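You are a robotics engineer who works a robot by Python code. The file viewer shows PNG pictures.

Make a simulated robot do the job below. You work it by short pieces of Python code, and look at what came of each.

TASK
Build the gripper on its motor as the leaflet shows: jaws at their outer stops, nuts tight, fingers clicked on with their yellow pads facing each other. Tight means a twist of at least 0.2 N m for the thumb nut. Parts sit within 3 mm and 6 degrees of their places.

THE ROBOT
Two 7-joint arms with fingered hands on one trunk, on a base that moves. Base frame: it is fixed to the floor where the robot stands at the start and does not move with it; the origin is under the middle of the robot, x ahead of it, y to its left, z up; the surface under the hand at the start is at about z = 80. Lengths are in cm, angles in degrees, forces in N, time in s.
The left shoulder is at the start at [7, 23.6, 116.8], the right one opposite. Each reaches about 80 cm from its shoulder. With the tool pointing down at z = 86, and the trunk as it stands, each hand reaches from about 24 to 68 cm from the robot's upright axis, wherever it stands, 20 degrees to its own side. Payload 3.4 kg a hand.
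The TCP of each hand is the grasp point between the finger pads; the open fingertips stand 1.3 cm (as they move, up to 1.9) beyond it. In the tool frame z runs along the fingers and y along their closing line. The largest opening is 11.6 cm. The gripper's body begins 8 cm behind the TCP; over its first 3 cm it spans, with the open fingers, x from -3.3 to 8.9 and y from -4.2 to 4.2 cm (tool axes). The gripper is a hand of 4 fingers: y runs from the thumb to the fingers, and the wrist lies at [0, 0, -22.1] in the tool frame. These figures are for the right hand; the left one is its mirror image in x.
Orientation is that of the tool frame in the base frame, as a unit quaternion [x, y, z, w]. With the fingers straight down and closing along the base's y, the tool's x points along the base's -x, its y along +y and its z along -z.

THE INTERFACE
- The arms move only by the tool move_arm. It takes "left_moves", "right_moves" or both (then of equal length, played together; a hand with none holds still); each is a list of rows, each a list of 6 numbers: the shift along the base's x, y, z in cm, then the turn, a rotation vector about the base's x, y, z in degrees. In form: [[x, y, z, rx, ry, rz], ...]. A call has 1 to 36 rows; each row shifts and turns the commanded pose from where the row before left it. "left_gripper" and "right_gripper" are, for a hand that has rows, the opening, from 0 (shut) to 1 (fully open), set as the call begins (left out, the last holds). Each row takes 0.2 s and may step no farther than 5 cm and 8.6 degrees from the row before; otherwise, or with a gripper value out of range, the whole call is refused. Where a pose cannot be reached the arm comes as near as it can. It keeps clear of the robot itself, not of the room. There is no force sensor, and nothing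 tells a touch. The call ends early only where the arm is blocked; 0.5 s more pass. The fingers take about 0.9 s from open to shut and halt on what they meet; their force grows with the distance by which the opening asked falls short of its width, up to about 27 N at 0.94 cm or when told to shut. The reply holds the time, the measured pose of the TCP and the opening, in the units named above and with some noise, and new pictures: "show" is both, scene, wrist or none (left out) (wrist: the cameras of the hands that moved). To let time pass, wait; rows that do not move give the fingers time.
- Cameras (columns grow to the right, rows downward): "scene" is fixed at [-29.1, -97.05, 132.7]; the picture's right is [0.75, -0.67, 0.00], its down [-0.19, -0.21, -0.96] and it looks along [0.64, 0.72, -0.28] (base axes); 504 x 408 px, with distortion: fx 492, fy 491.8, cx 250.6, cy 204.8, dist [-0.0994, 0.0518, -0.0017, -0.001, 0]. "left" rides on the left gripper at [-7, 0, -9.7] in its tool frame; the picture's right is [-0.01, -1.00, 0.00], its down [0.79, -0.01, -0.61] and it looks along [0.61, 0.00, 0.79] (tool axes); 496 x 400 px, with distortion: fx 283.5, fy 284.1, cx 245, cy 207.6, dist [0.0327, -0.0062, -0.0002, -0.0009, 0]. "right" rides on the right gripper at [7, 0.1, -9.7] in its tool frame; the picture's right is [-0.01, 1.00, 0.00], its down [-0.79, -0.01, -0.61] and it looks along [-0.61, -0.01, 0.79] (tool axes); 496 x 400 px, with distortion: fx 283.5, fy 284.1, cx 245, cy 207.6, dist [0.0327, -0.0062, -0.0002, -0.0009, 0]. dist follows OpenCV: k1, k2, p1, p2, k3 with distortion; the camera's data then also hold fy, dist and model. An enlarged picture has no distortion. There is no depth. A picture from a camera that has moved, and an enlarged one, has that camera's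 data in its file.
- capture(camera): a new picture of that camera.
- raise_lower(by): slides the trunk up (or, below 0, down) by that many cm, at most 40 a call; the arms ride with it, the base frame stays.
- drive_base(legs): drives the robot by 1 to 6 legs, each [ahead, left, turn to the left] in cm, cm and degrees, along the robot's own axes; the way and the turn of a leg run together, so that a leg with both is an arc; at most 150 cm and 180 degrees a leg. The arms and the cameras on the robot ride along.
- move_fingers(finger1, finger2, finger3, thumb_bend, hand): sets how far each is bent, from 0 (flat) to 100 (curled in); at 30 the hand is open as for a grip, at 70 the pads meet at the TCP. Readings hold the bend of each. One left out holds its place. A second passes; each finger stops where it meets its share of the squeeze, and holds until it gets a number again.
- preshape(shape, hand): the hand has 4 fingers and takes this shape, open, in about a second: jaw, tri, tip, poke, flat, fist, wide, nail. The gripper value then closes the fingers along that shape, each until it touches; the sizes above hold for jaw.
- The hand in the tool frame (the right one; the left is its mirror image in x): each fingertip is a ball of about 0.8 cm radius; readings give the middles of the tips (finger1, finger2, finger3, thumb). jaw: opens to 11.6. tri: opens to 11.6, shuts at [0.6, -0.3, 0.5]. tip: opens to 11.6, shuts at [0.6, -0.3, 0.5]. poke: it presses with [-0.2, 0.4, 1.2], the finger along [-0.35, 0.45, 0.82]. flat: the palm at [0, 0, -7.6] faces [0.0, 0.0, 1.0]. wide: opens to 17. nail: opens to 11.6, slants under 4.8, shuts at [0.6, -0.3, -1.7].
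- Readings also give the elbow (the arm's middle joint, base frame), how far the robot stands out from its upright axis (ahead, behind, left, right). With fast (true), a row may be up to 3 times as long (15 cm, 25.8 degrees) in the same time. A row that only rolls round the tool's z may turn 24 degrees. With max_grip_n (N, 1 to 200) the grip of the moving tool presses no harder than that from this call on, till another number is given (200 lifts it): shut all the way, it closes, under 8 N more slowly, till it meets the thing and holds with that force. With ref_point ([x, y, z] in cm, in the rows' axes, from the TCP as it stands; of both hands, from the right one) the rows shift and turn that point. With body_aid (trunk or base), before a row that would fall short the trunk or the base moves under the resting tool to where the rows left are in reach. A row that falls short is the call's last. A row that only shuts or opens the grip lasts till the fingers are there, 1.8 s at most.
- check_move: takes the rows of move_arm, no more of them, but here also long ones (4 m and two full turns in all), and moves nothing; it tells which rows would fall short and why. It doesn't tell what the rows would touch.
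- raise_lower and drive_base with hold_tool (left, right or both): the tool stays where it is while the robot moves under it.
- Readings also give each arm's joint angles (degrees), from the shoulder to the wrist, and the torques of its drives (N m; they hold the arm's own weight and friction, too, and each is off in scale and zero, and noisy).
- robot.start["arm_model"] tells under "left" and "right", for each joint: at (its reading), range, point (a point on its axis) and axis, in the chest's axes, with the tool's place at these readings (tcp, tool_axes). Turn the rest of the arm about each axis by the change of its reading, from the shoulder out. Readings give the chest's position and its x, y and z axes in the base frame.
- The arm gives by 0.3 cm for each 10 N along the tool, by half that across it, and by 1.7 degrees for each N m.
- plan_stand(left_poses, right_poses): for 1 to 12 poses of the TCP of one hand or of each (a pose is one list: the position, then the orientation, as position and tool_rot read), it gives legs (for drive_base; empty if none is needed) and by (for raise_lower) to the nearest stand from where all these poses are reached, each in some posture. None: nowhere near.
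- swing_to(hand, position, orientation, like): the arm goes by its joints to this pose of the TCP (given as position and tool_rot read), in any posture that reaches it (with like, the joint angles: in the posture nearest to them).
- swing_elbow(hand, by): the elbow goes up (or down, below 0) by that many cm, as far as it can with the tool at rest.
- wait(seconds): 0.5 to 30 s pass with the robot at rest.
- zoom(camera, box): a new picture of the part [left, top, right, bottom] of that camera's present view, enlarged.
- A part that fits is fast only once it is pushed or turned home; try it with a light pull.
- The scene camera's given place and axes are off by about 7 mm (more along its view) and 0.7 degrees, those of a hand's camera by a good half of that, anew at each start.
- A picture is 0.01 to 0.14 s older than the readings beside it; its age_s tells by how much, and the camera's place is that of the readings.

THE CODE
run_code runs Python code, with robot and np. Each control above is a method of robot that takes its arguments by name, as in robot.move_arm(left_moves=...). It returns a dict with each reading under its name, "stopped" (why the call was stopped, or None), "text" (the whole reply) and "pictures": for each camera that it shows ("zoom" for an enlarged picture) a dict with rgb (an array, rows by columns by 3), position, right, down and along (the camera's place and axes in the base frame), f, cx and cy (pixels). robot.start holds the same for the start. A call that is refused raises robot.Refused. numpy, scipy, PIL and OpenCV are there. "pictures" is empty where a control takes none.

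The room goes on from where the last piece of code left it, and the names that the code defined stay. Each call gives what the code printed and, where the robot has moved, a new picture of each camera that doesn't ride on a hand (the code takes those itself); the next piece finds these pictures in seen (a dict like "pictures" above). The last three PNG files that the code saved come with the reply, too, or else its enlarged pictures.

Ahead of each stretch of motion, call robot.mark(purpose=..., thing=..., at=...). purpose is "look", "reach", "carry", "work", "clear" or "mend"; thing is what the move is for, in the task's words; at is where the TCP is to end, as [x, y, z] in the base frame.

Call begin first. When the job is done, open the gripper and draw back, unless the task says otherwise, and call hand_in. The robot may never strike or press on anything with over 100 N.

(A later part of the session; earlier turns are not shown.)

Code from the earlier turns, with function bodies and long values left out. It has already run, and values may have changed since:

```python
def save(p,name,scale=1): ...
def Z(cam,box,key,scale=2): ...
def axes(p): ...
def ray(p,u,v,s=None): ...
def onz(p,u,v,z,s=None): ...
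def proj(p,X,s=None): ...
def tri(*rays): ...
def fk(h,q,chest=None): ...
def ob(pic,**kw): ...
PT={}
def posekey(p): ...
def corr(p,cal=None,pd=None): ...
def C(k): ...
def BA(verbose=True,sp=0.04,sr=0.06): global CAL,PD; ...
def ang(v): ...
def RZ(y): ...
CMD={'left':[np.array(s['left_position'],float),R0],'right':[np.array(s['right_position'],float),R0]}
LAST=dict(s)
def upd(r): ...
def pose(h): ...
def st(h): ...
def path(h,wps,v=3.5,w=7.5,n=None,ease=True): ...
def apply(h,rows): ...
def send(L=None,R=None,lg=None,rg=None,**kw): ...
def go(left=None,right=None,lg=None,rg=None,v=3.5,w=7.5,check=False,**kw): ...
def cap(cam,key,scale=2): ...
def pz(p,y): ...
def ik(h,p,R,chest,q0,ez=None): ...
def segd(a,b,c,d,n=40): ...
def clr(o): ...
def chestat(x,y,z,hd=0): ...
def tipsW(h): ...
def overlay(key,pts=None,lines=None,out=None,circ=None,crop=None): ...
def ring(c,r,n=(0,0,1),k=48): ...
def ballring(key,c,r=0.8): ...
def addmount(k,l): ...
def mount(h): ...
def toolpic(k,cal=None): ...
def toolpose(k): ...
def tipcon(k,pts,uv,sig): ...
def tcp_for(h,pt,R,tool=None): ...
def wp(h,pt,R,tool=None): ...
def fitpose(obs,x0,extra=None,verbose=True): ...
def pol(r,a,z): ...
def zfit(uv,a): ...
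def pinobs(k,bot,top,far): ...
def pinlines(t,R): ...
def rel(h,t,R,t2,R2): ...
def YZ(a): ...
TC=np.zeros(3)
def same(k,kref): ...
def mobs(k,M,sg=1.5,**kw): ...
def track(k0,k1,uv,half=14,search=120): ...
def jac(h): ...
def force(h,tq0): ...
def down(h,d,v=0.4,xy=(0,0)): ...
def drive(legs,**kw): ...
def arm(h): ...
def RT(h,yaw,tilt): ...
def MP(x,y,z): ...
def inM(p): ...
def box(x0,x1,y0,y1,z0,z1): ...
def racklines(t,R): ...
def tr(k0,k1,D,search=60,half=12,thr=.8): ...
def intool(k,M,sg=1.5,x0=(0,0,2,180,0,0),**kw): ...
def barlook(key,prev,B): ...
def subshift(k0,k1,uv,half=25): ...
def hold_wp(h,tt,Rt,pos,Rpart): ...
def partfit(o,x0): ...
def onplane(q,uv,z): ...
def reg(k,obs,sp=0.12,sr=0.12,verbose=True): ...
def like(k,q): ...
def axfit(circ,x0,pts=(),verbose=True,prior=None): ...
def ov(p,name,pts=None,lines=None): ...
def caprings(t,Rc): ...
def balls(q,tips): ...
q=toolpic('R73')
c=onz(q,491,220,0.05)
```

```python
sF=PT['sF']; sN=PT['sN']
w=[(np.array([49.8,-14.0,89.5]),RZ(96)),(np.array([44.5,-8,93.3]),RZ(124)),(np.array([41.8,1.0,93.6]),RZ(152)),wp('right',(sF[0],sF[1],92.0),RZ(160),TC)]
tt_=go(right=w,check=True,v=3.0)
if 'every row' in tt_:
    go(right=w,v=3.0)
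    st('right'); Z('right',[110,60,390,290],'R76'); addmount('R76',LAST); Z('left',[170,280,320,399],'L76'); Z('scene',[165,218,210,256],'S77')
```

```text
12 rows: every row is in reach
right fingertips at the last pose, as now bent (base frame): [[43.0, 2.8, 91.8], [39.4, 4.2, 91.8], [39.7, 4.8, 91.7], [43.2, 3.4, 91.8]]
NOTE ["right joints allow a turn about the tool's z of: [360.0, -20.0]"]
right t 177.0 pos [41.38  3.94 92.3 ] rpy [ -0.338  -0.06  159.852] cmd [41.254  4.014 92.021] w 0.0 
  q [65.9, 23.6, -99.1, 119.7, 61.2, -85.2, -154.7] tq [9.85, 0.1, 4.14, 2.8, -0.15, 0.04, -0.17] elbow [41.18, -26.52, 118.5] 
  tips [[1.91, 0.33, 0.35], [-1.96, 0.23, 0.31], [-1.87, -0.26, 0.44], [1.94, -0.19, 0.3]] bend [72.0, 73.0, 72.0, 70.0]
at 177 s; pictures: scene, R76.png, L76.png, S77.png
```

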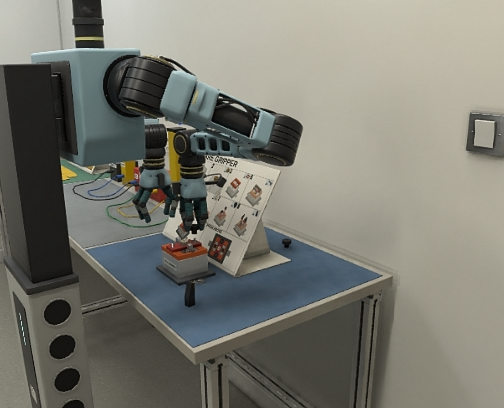

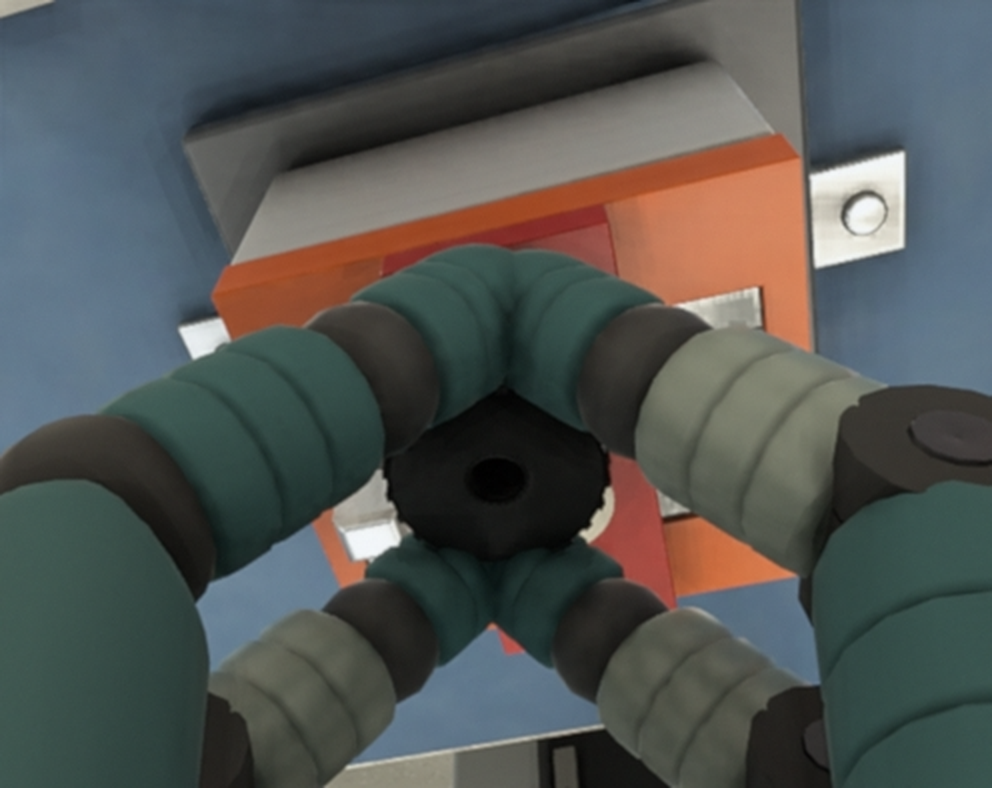

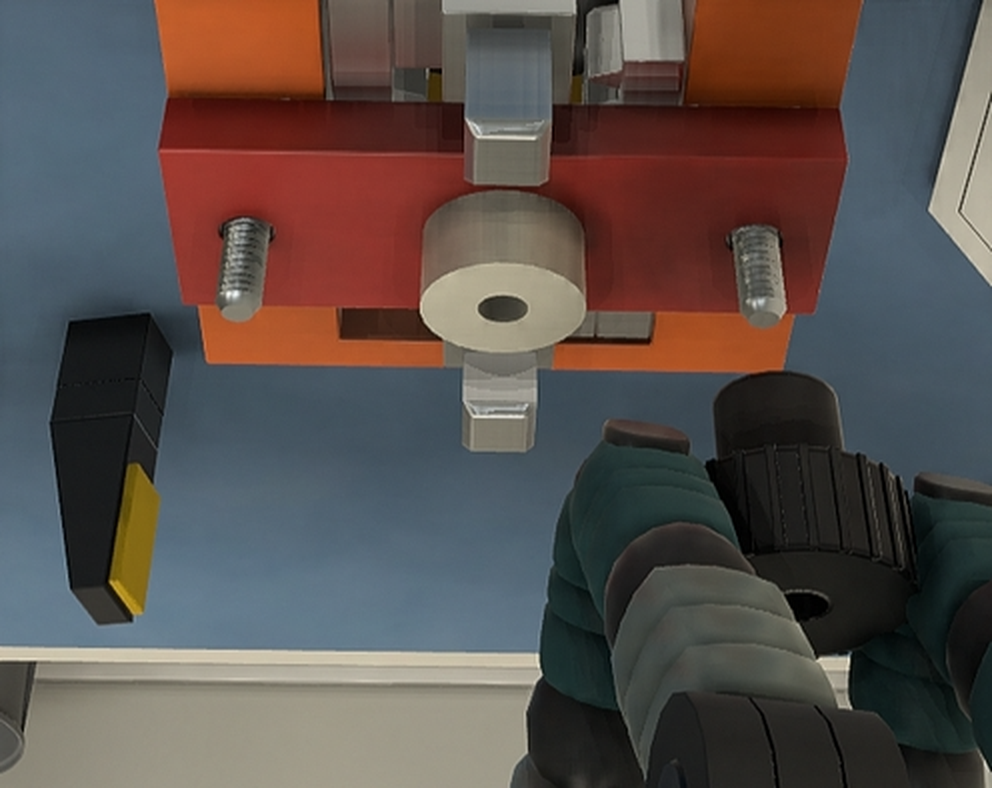

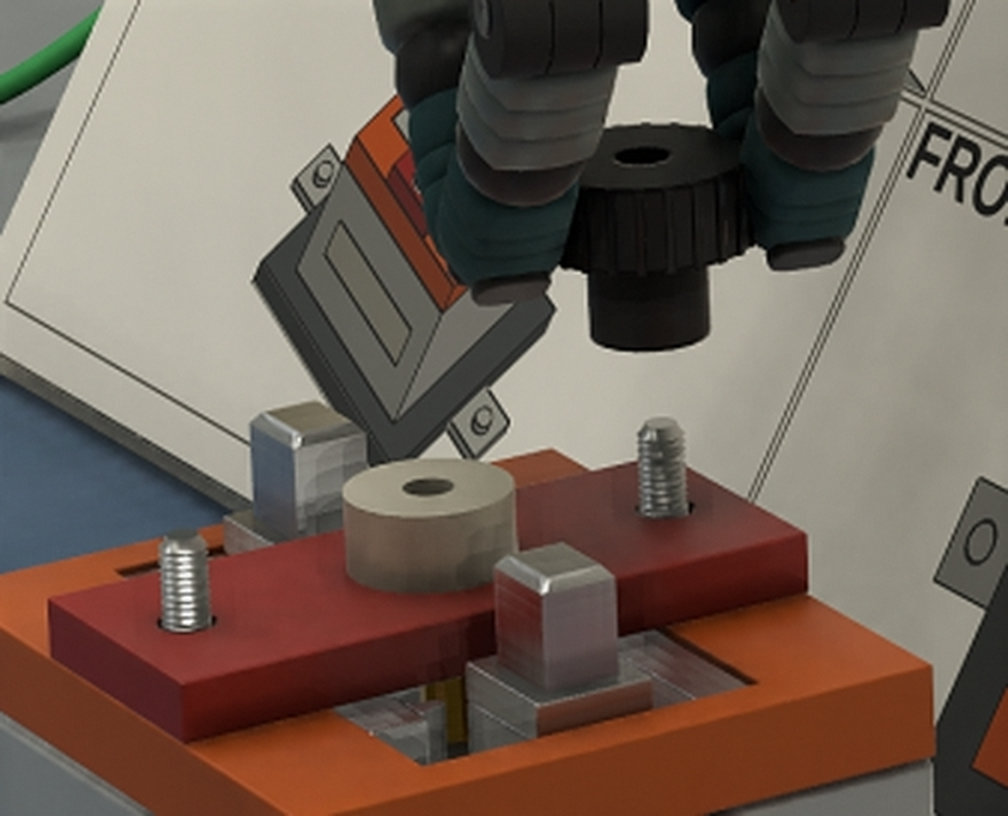

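```python
qL=reg('L76',[(PT['sN'],(237,314)),(PT['sF'],(765,319)),(PT['barNL'],(160,150)),(MP(4.29,1.8,87.88),(848,157))])
qS=reg('S77',[(PT['sN'],(183,535)),(PT['sF'],(660,423)),(PT['barNR'],(185,685)),(PT['barFR'],(807,534))],sp=.3,sr=.02)
t,Rn=axfit([(qL,0.7,-2.35,[(775,372),(730,385),(820,384),(714,408),(838,408)]),(qL,1.3,0,[(800,551),(860,560),(900,576),(830,655)]),(qL,1.3,-1.1,[(795,447),(740,452),(860,456),(900,478)]),
 (qS,0.7,-2.35,[(650,351),(605,346),(695,344),(590,333),(710,330)]),(qS,1.3,0,[(640,126),(690,128),(600,187),(650,187),(710,181)]),(qS,1.3,-1.1,[(600,271),(650,272),(720,264)])],[41.3,3.8,92.4,0,0],pts=[(qS,0,(641,155)),(qL,0,(802,605))])
print(inM(t),Rn.as_rotvec(degrees=True),'stem bottom',inM(t+Rn.apply([0,0,-2.35])))
def nutrings(t,Rc): n=Rc.apply([0,0,1]); return [ring(t,1.3,n),ring(t,.31,n),ring(t-1.1*n,1.3,n),ring(t-2.35*n,.7,n)]
ov(qL,'a',[PT['sF'],PT['sN']],nutrings(t,Rn)); ov(qS,'b',[PT['sF'],PT['sN']],nutrings(t,Rn))
print(onz(toolpic('R76'),496,480,-0.1), toolpose('R76')[0], inM(toolpose('R76')[0]))
```

```text
reg [-0.056  0.161 -0.001  0.039  0.046  0.008] res [ 1.7 -0.5  0.   0.7 -2.4  0.5  0.3 -0.9]
reg [ 0.055  0.099 -0.054 -0.    -0.003  0.001] res [ 0.4  0.7  1.4  0.3  0.2  1.2 -2.4 -3. ]
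res [-2.5 -1.9 -4.9  4.   6.5  0.4 -3.4 -2.9 -0.8  1.6  3.7  2.2  5.6 -3.  -2.  -1.5  6.4  1.9 -2.3 -3.4  0.8  0.2  3.7 -0.4 -0.6  3.3  2.9 -0.  -2.5  2.1] sd [0.015 0.017 0.006 0.43  0.474]
[ 3.301  0.17  92.485] [-0.701  0.137  0.   ] stem bottom [ 3.298  0.141 90.136]
[-0.031 -0.026 -0.1  ] [41.343  3.842 92.285] [ 3.299  0.133 92.285]
at 177 s; pictures: a.png, b.png
```

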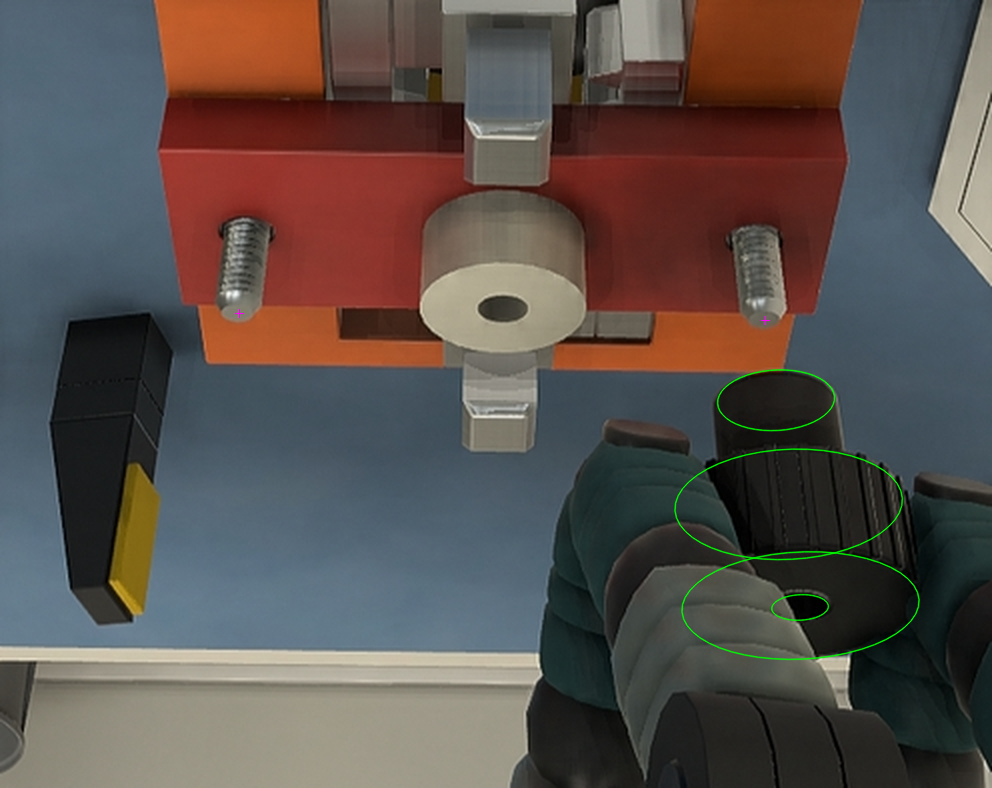

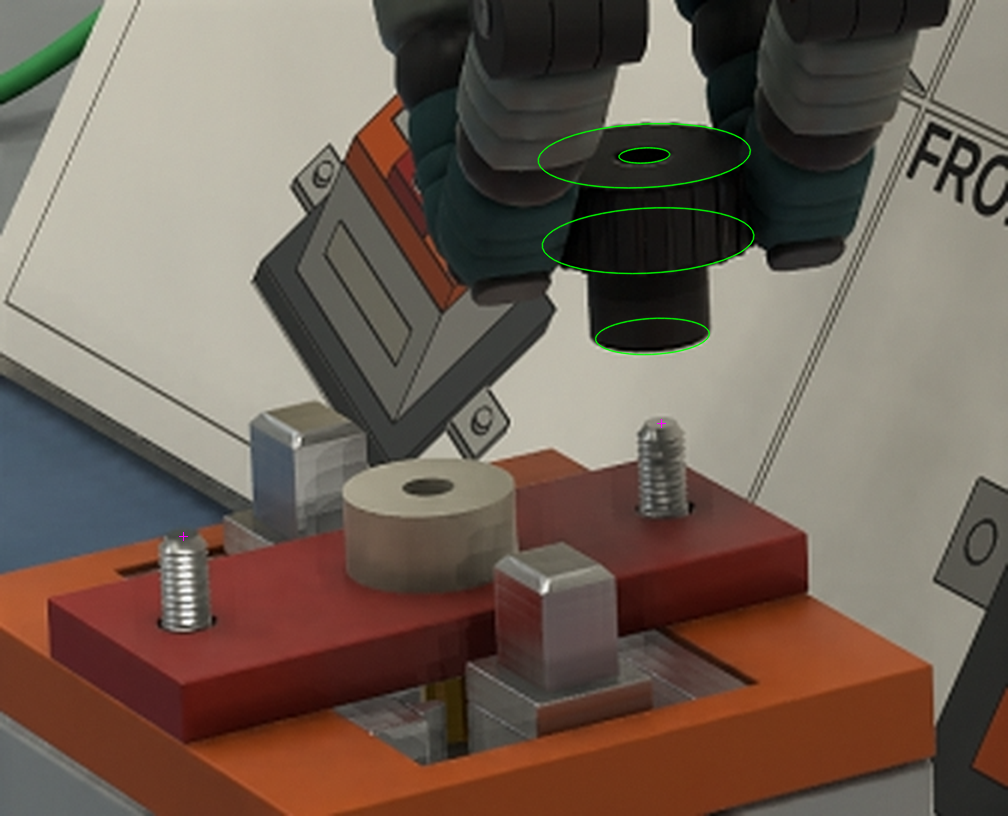

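```python
tq0=list(LAST['right_joint torques'])
send(R=[[0.07,-0.11,-0.35,0,0,0],[0,0,-0.35,0,0,0],[0,0,-0.25,0,0,0],[0,0,-0.2,0,0,0]])
st('right'); print(force('right',tq0))
Z('right',[160,120,340,290],'R77'); Z('left',[250,300,320,385],'L77'); Z('scene',[165,218,210,256],'S78')
```

```text
NOTE ["right joints allow a turn about the tool's z of: [360.0, -20.0]"]
right t 178.1 pos [41.44  3.75 91.17] rpy [ -0.338  -0.06  159.852] cmd [41.324  3.904 90.871] w 0.0 
  q [65.0, 23.6, -100.2, 118.3, 59.9, -83.7, -155.4] tq [9.26, 0.36, 3.44, 2.48, -0.28, -0.01, -0.17] elbow [40.82, -26.12, 117.79] 
  tips [[1.91, 0.33, 0.35], [-1.96, 0.23, 0.31], [-1.87, -0.26, 0.44], [1.94, -0.19, 0.3]] bend [72.0, 73.0, 72.0, 70.0]
[0.012 0.055 2.546]
at 178 s; pictures: scene, R77.png, L77.png, S78.png
```

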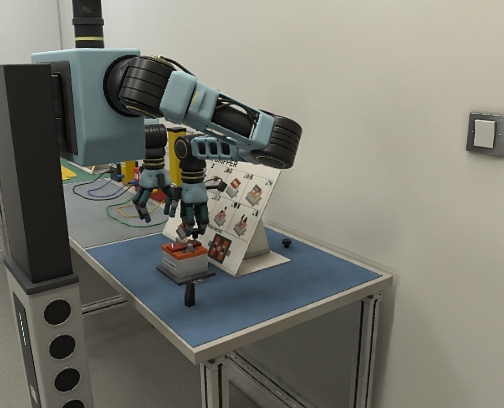

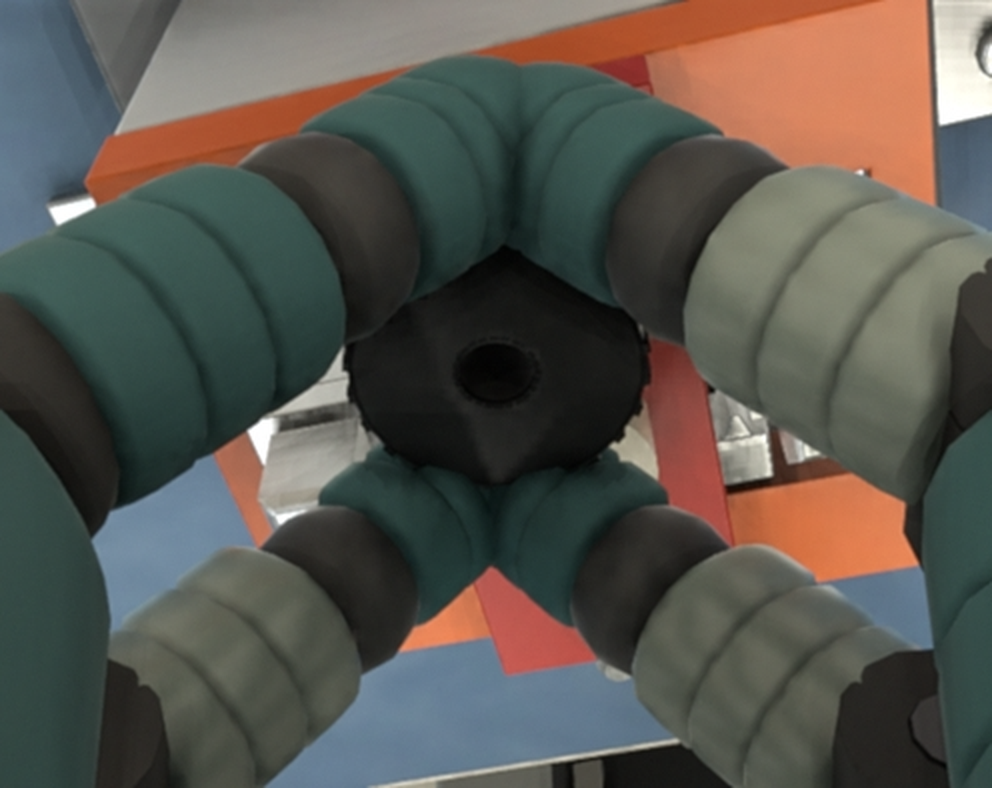

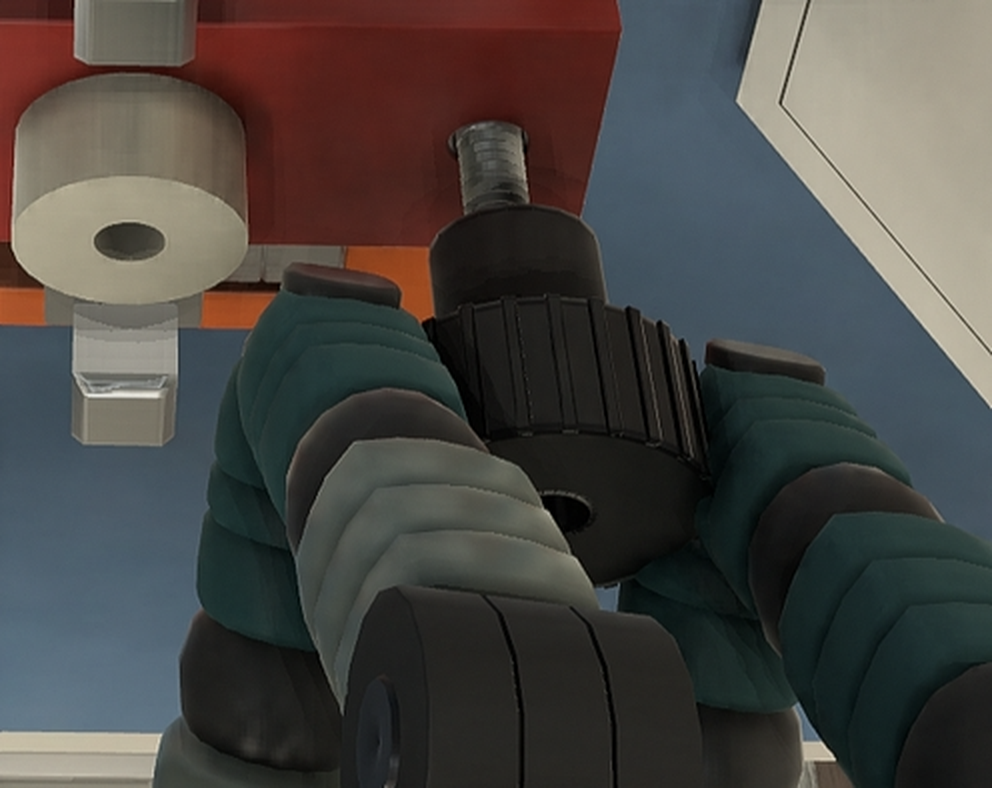

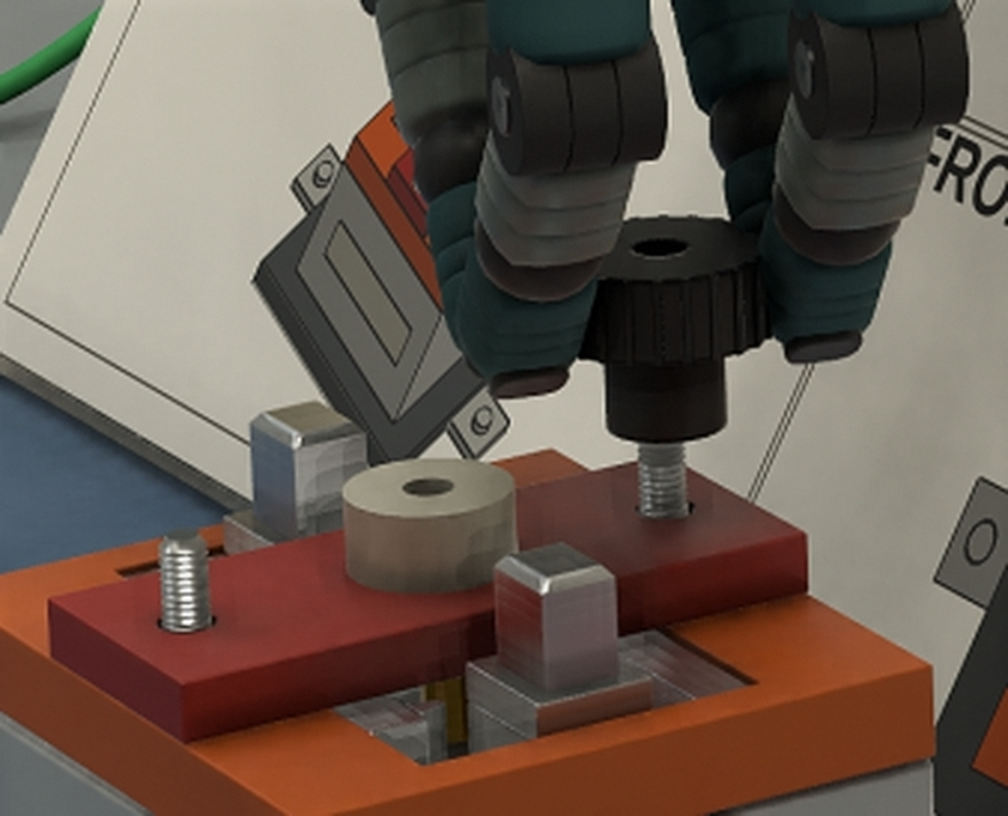

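```python
send(R=[[-0.07,0.0,-0.12,0,0,0],[0,0,-0.13,0,0,0],[0,0,-0.12,0,0,0]])
st('right'); print(force('right',tq0))
Z('right',[160,120,340,290],'R78'); Z('left',[250,300,320,385],'L78'); Z('scene',[165,218,210,256],'S79')
print(tr('S78','S79',dict(top=(660,246),bot=(620,434),nail=(825,347))), tr('R77','R78',dict(top=(497,372))))
```

```text
NOTE ["right joints allow a turn about the tool's z of: [360.0, -20.0]"]
right t 179.0 pos [41.41  3.76 90.72] rpy [ -0.206  -0.153 159.852] cmd [41.254  3.904 90.501] w 0.0 
  q [64.6, 23.7, -100.7, 118.0, 59.3, -83.2, -155.6] tq [10.05, 0.04, 4.07, 2.13, -0.55, -0.15, -0.13] elbow [40.64, -26.39, 117.72] 
  tips [[1.91, 0.33, 0.35], [-1.96, 0.23, 0.31], [-1.87, -0.26, 0.44], [1.94, -0.19, 0.3]] bend [72.0, 73.0, 72.0, 70.0]
[-1.399 -0.568  1.747]
{'top': (np.float64(663.0), np.float64(286.0)), 'bot': (np.float64(634.0), np.float64(430.0)), 'nail': (np.float64(824.0), np.float64(385.0))} {'top': (np.float64(499.0), np.float64(371.0))}
at 179 s; pictures: scene, R78.png, L78.png, S79.png
```

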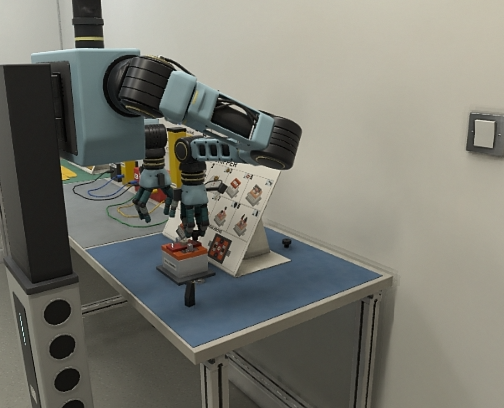

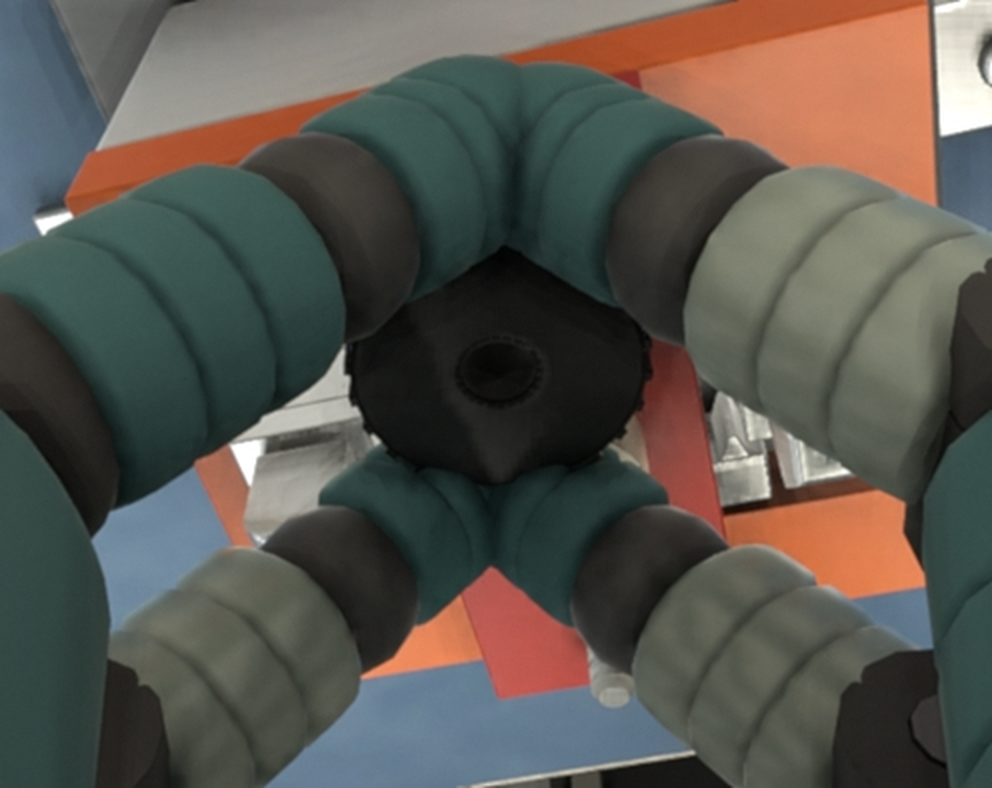

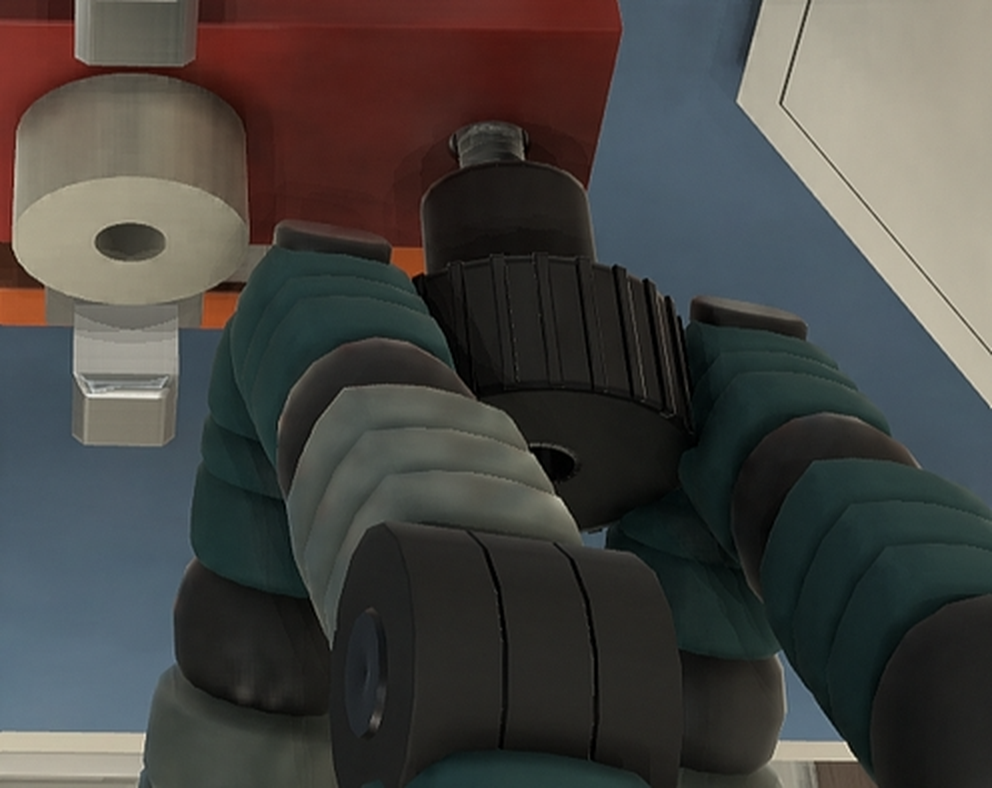

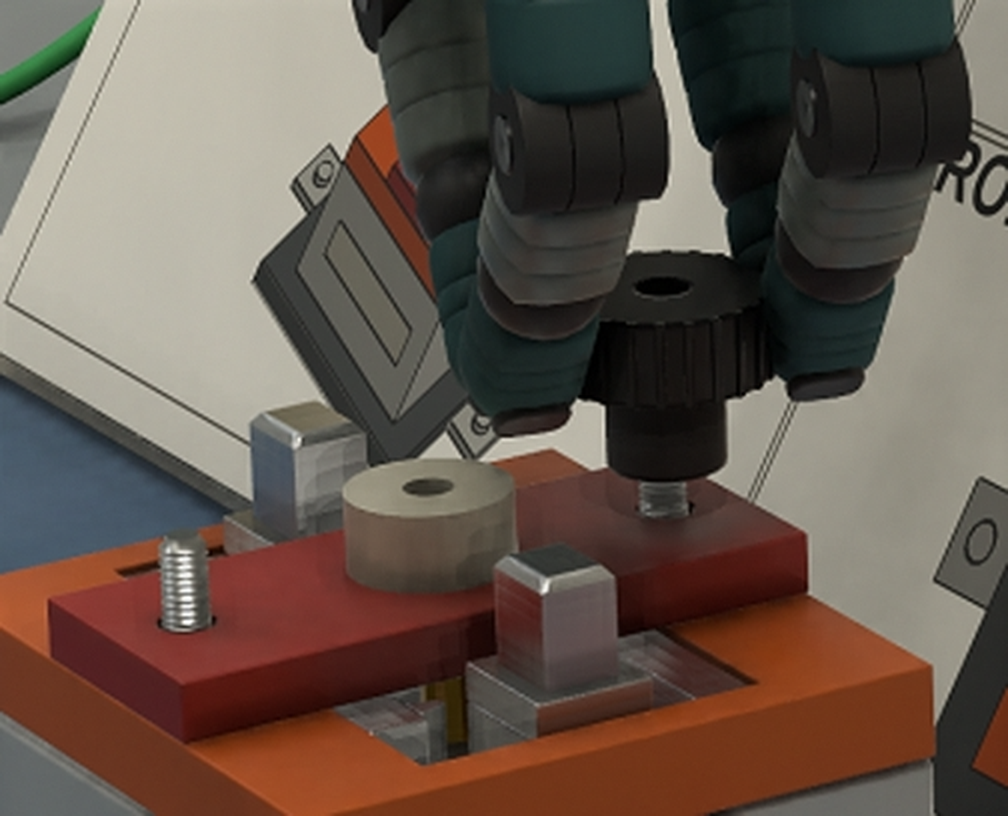

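```python
send(R=[[-0.02,0.0,-0.1,0,0,0],[0,0,-0.1,0,0,0],[0,0,-0.1,0,0,0]])
st('right'); print(force('right',tq0))
Z('right',[160,120,340,290],'R79'); Z('left',[250,300,320,385],'L79'); Z('scene',[165,218,210,256],'S80')
print(tr('S79','S80',dict(top=(663,286),bot=(665,478),nail=(824,385))), tr('R78','R79',dict(top=(499,371))))
```

```text
NOTE ["right joints allow a turn about the tool's z of: [360.0, -20.0]"]
right t 180.1 pos [41.32  3.75 90.33] rpy [ -0.338  -0.06  159.852] cmd [41.234  3.904 90.201] w 0.0 
  q [64.4, 23.6, -100.9, 117.8, 59.0, -83.0, -155.6] tq [10.09, 1.33, 3.45, 2.06, -0.45, -0.19, -0.06] elbow [40.93, -26.36, 117.57] 
  tips [[1.94, 0.35, 0.39], [-1.84, 0.21, 0.34], [-1.92, -0.38, 0.41], [1.93, -0.03, 0.31]] bend [72.0, 73.0, 72.0, 70.0]
[-1.176  2.003  1.668]
{'top': (np.float64(655.0), np.float64(302.0)), 'bot': (np.float64(665.0), np.float64(494.0)), 'nail': (np.float64(824.0), np.float64(406.0))} {'top': (np.float64(496.0), np.float64(373.0))}
at 180 s; pictures: scene, R79.png, L79.png, S80.png
```

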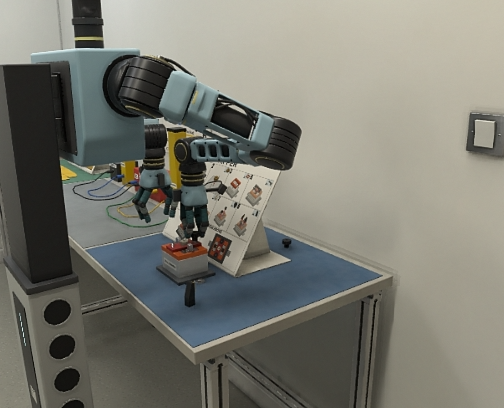

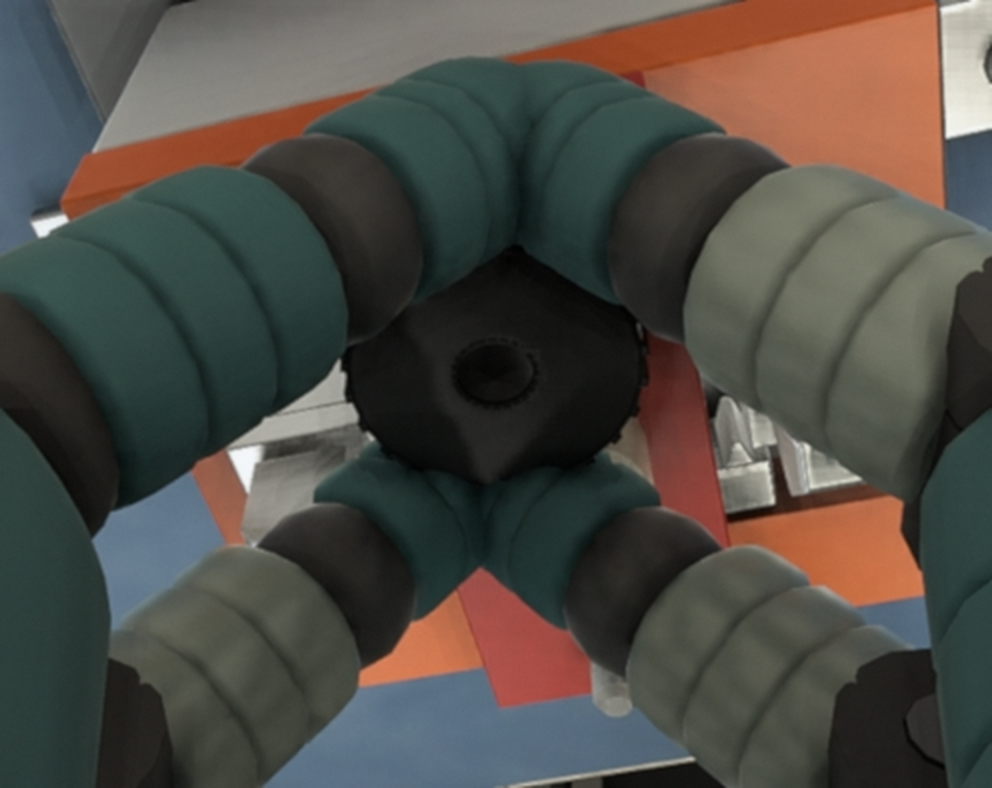

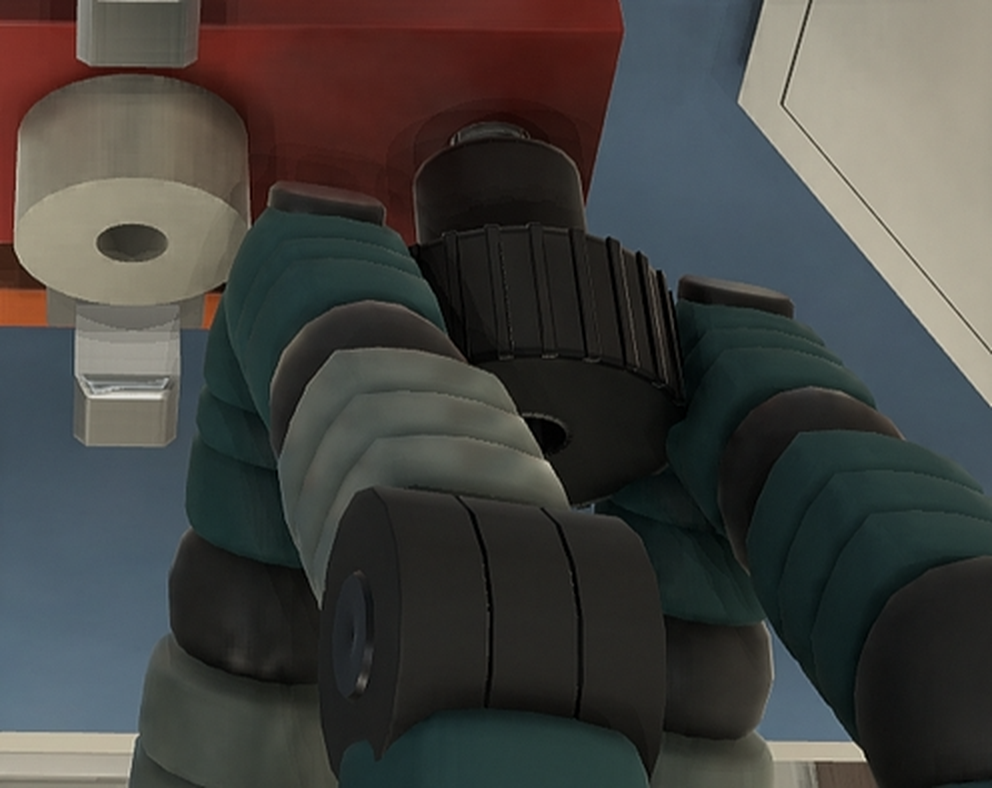

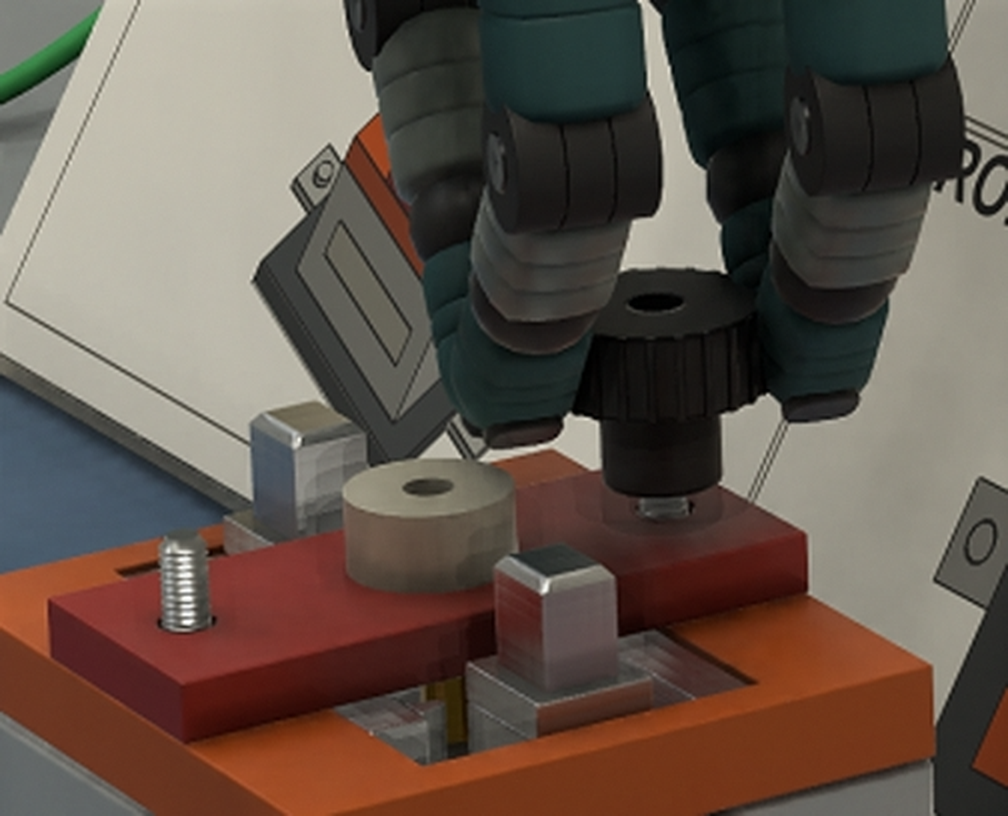

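```python
def roll(total,dz=0.0,step=23.5):
    n=int(np.ceil(abs(total)/step+0.9)); wt=np.ones(n)
    if n>=3: wt[0]=wt[-1]=0.55
    wt/=wt.sum(); rows=np.zeros((n,6)); rows[:,5]=total*wt; rows[:,2]=dz*wt; return rows
rows=roll(-320,-0.08); print(rows[:3], CMD['right'][1].apply([0,0,1]))
try: print(robot.check_move(right_moves=rows.tolist())['text'])
except Exception as e: print('ref',e)
robot.mark(purpose='work',thing='thumb nut',at=[41.34,3.7,90.2])
try:
    send(R=rows)
    st('right'); print(force('right',tq0))
    Z('right',[160,120,340,290],'R80'); Z('left',[250,300,320,385],'L80'); Z('scene',[165,218,210,256],'S81')
except robot.Refused as e: print('refused',e)
```

```text
[[  0.      0.     -0.003   0.      0.    -12.482]
 [  0.      0.     -0.006   0.      0.    -22.695]
 [  0.      0.     -0.006   0.      0.    -22.695]] [-0. -0. -1.]
every row is in reach
right fingertips at the last pose, as now bent (base frame): [[43.2, 4.0, 89.7], [39.6, 2.9, 89.8], [39.4, 3.4, 89.7], [43.1, 4.5, 89.8]]
NOTE ["right joints allow a turn about the tool's z of: [70.0, -340.0]"]
right t 183.9 pos [41.27  3.78 90.3 ] rpy [  -0.378   -0.166 -159.964] cmd [41.234  3.904 90.121] w 0.0 
  q [1.5, 4.0, -47.1, 117.5, 4.5, -115.4, 115.0] tq [4.66, -2.54, -0.74, 3.91, -0.09, 0.03, -0.05] elbow [20.97, -16.7, 102.01] 
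  tips [[1.9, 0.55, 0.4], [-1.84, 0.21, 0.34], [-1.92, -0.38, 0.41], [1.93, -0.03, 0.31]] bend [72.0, 73.0, 72.0, 71.0]
[11.561 -6.623 -1.73 ]
at 184 s; pictures: scene, R80.png, L80.png, S81.png
```

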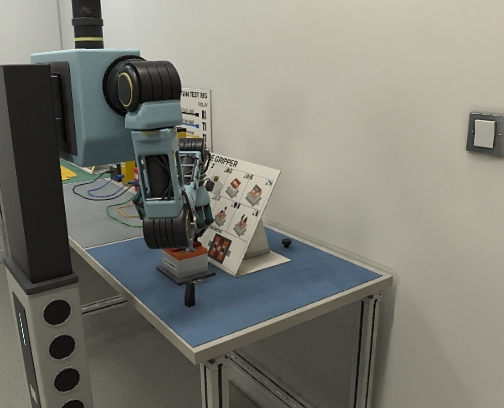

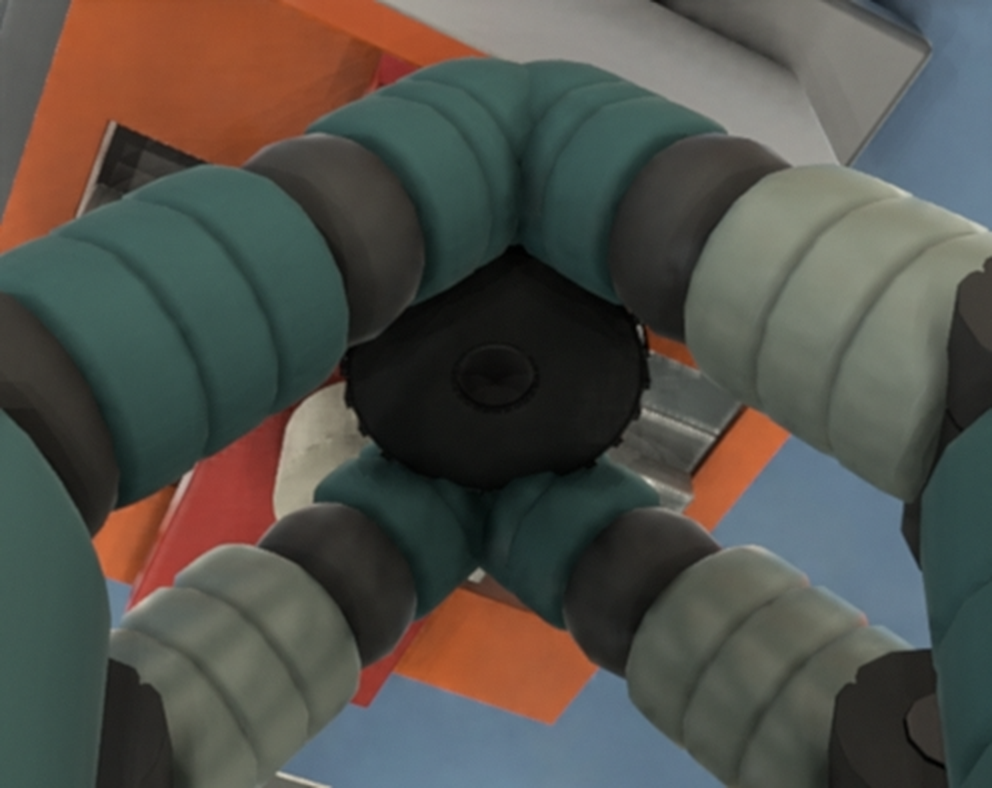

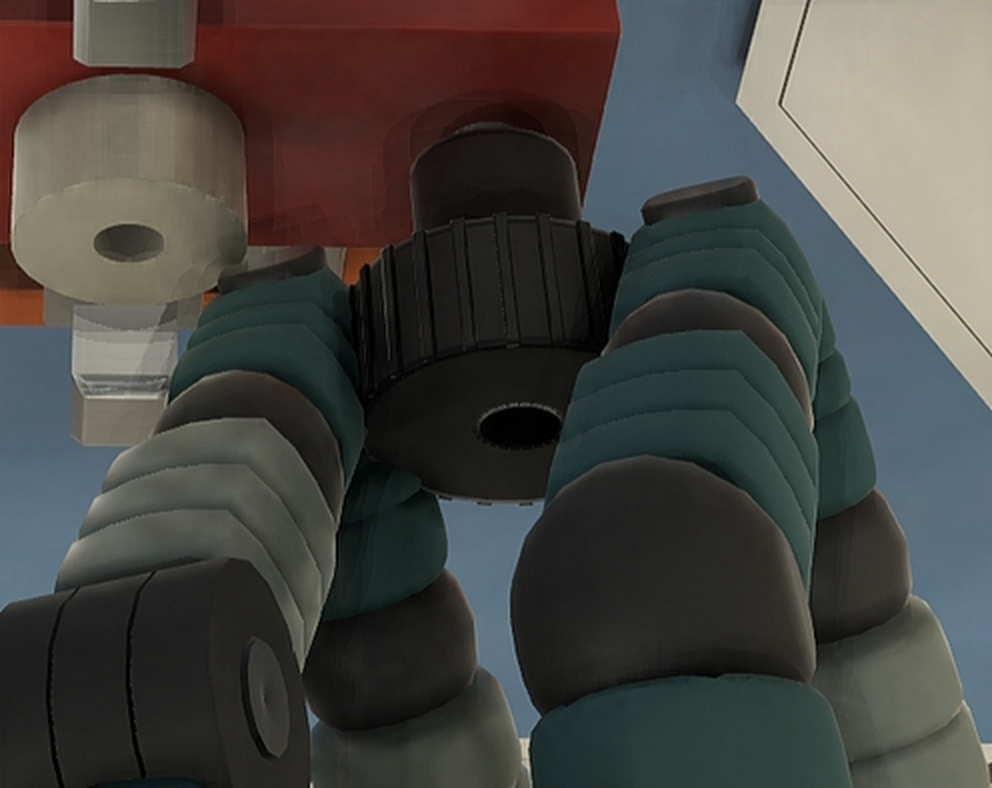

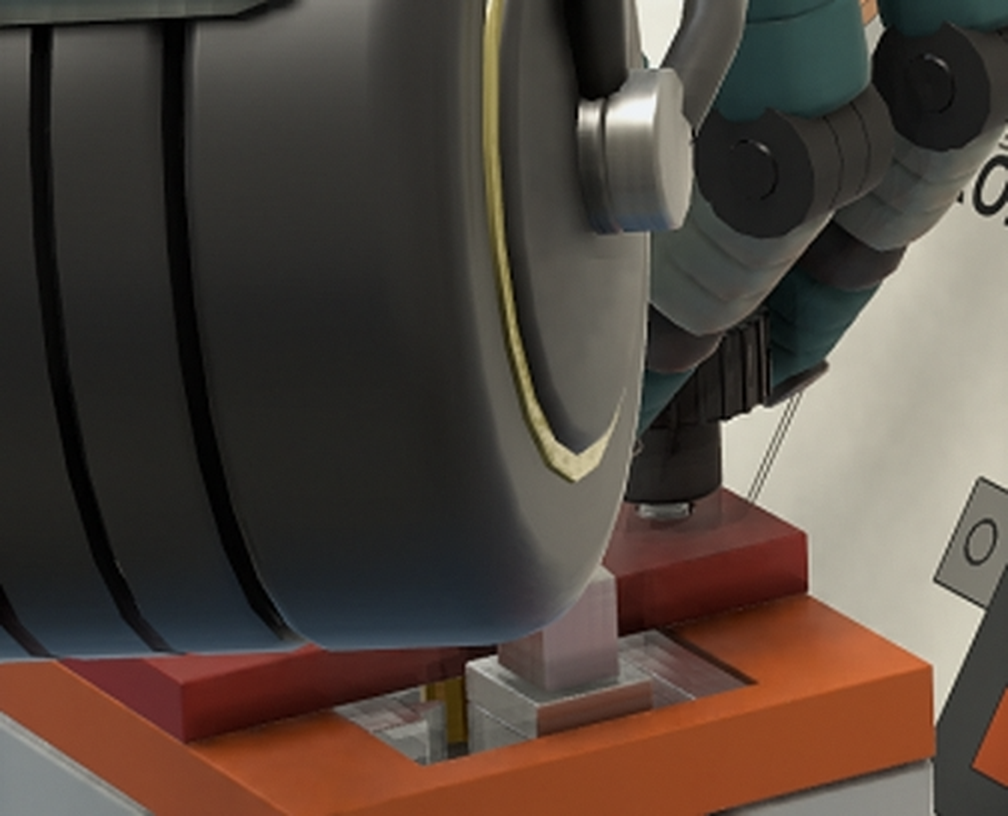

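```python
def back(total=320,dz=0.3,rg=0.19):
    rows=np.vstack([[0,0,dz*0.3,0,0,0],[0,0,dz*0.7,0,0,0],roll(total)])
    return send(R=rows,rg=rg)
back()
st('right')
Z('right',[160,120,340,290],'R81'); Z('left',[250,300,320,385],'L81'); Z('scene',[165,218,210,256],'S82')
print(tr('S80','S82',dict(top=(655,302),bot=(665,494))))
```

```text
NOTE ["right joints allow a turn about the tool's z of: [360.0, -20.0]"]
right t 188.5 pos [41.3   3.66 90.57] rpy [ -0.298  -0.286 159.852] cmd [41.234  3.904 90.421] w 2.14 
  q [68.5, 22.9, -104.1, 118.1, 61.5, -80.4, -153.8] tq [10.66, -0.6, 4.61, 2.88, -0.01, -0.07, -0.16] elbow [41.99, -26.16, 119.18] 
  tips [[1.98, 1.81, 0.51], [-1.92, 1.94, 0.53], [-1.82, -1.88, 0.35], [1.78, -1.89, 0.48]] bend [62.0, 62.0, 63.0, 63.0]
lost top 0.6031377911567688
{'bot': (np.float64(667.0), np.float64(500.0))}
at 189 s; pictures: scene, R81.png, L81.png, S82.png
```

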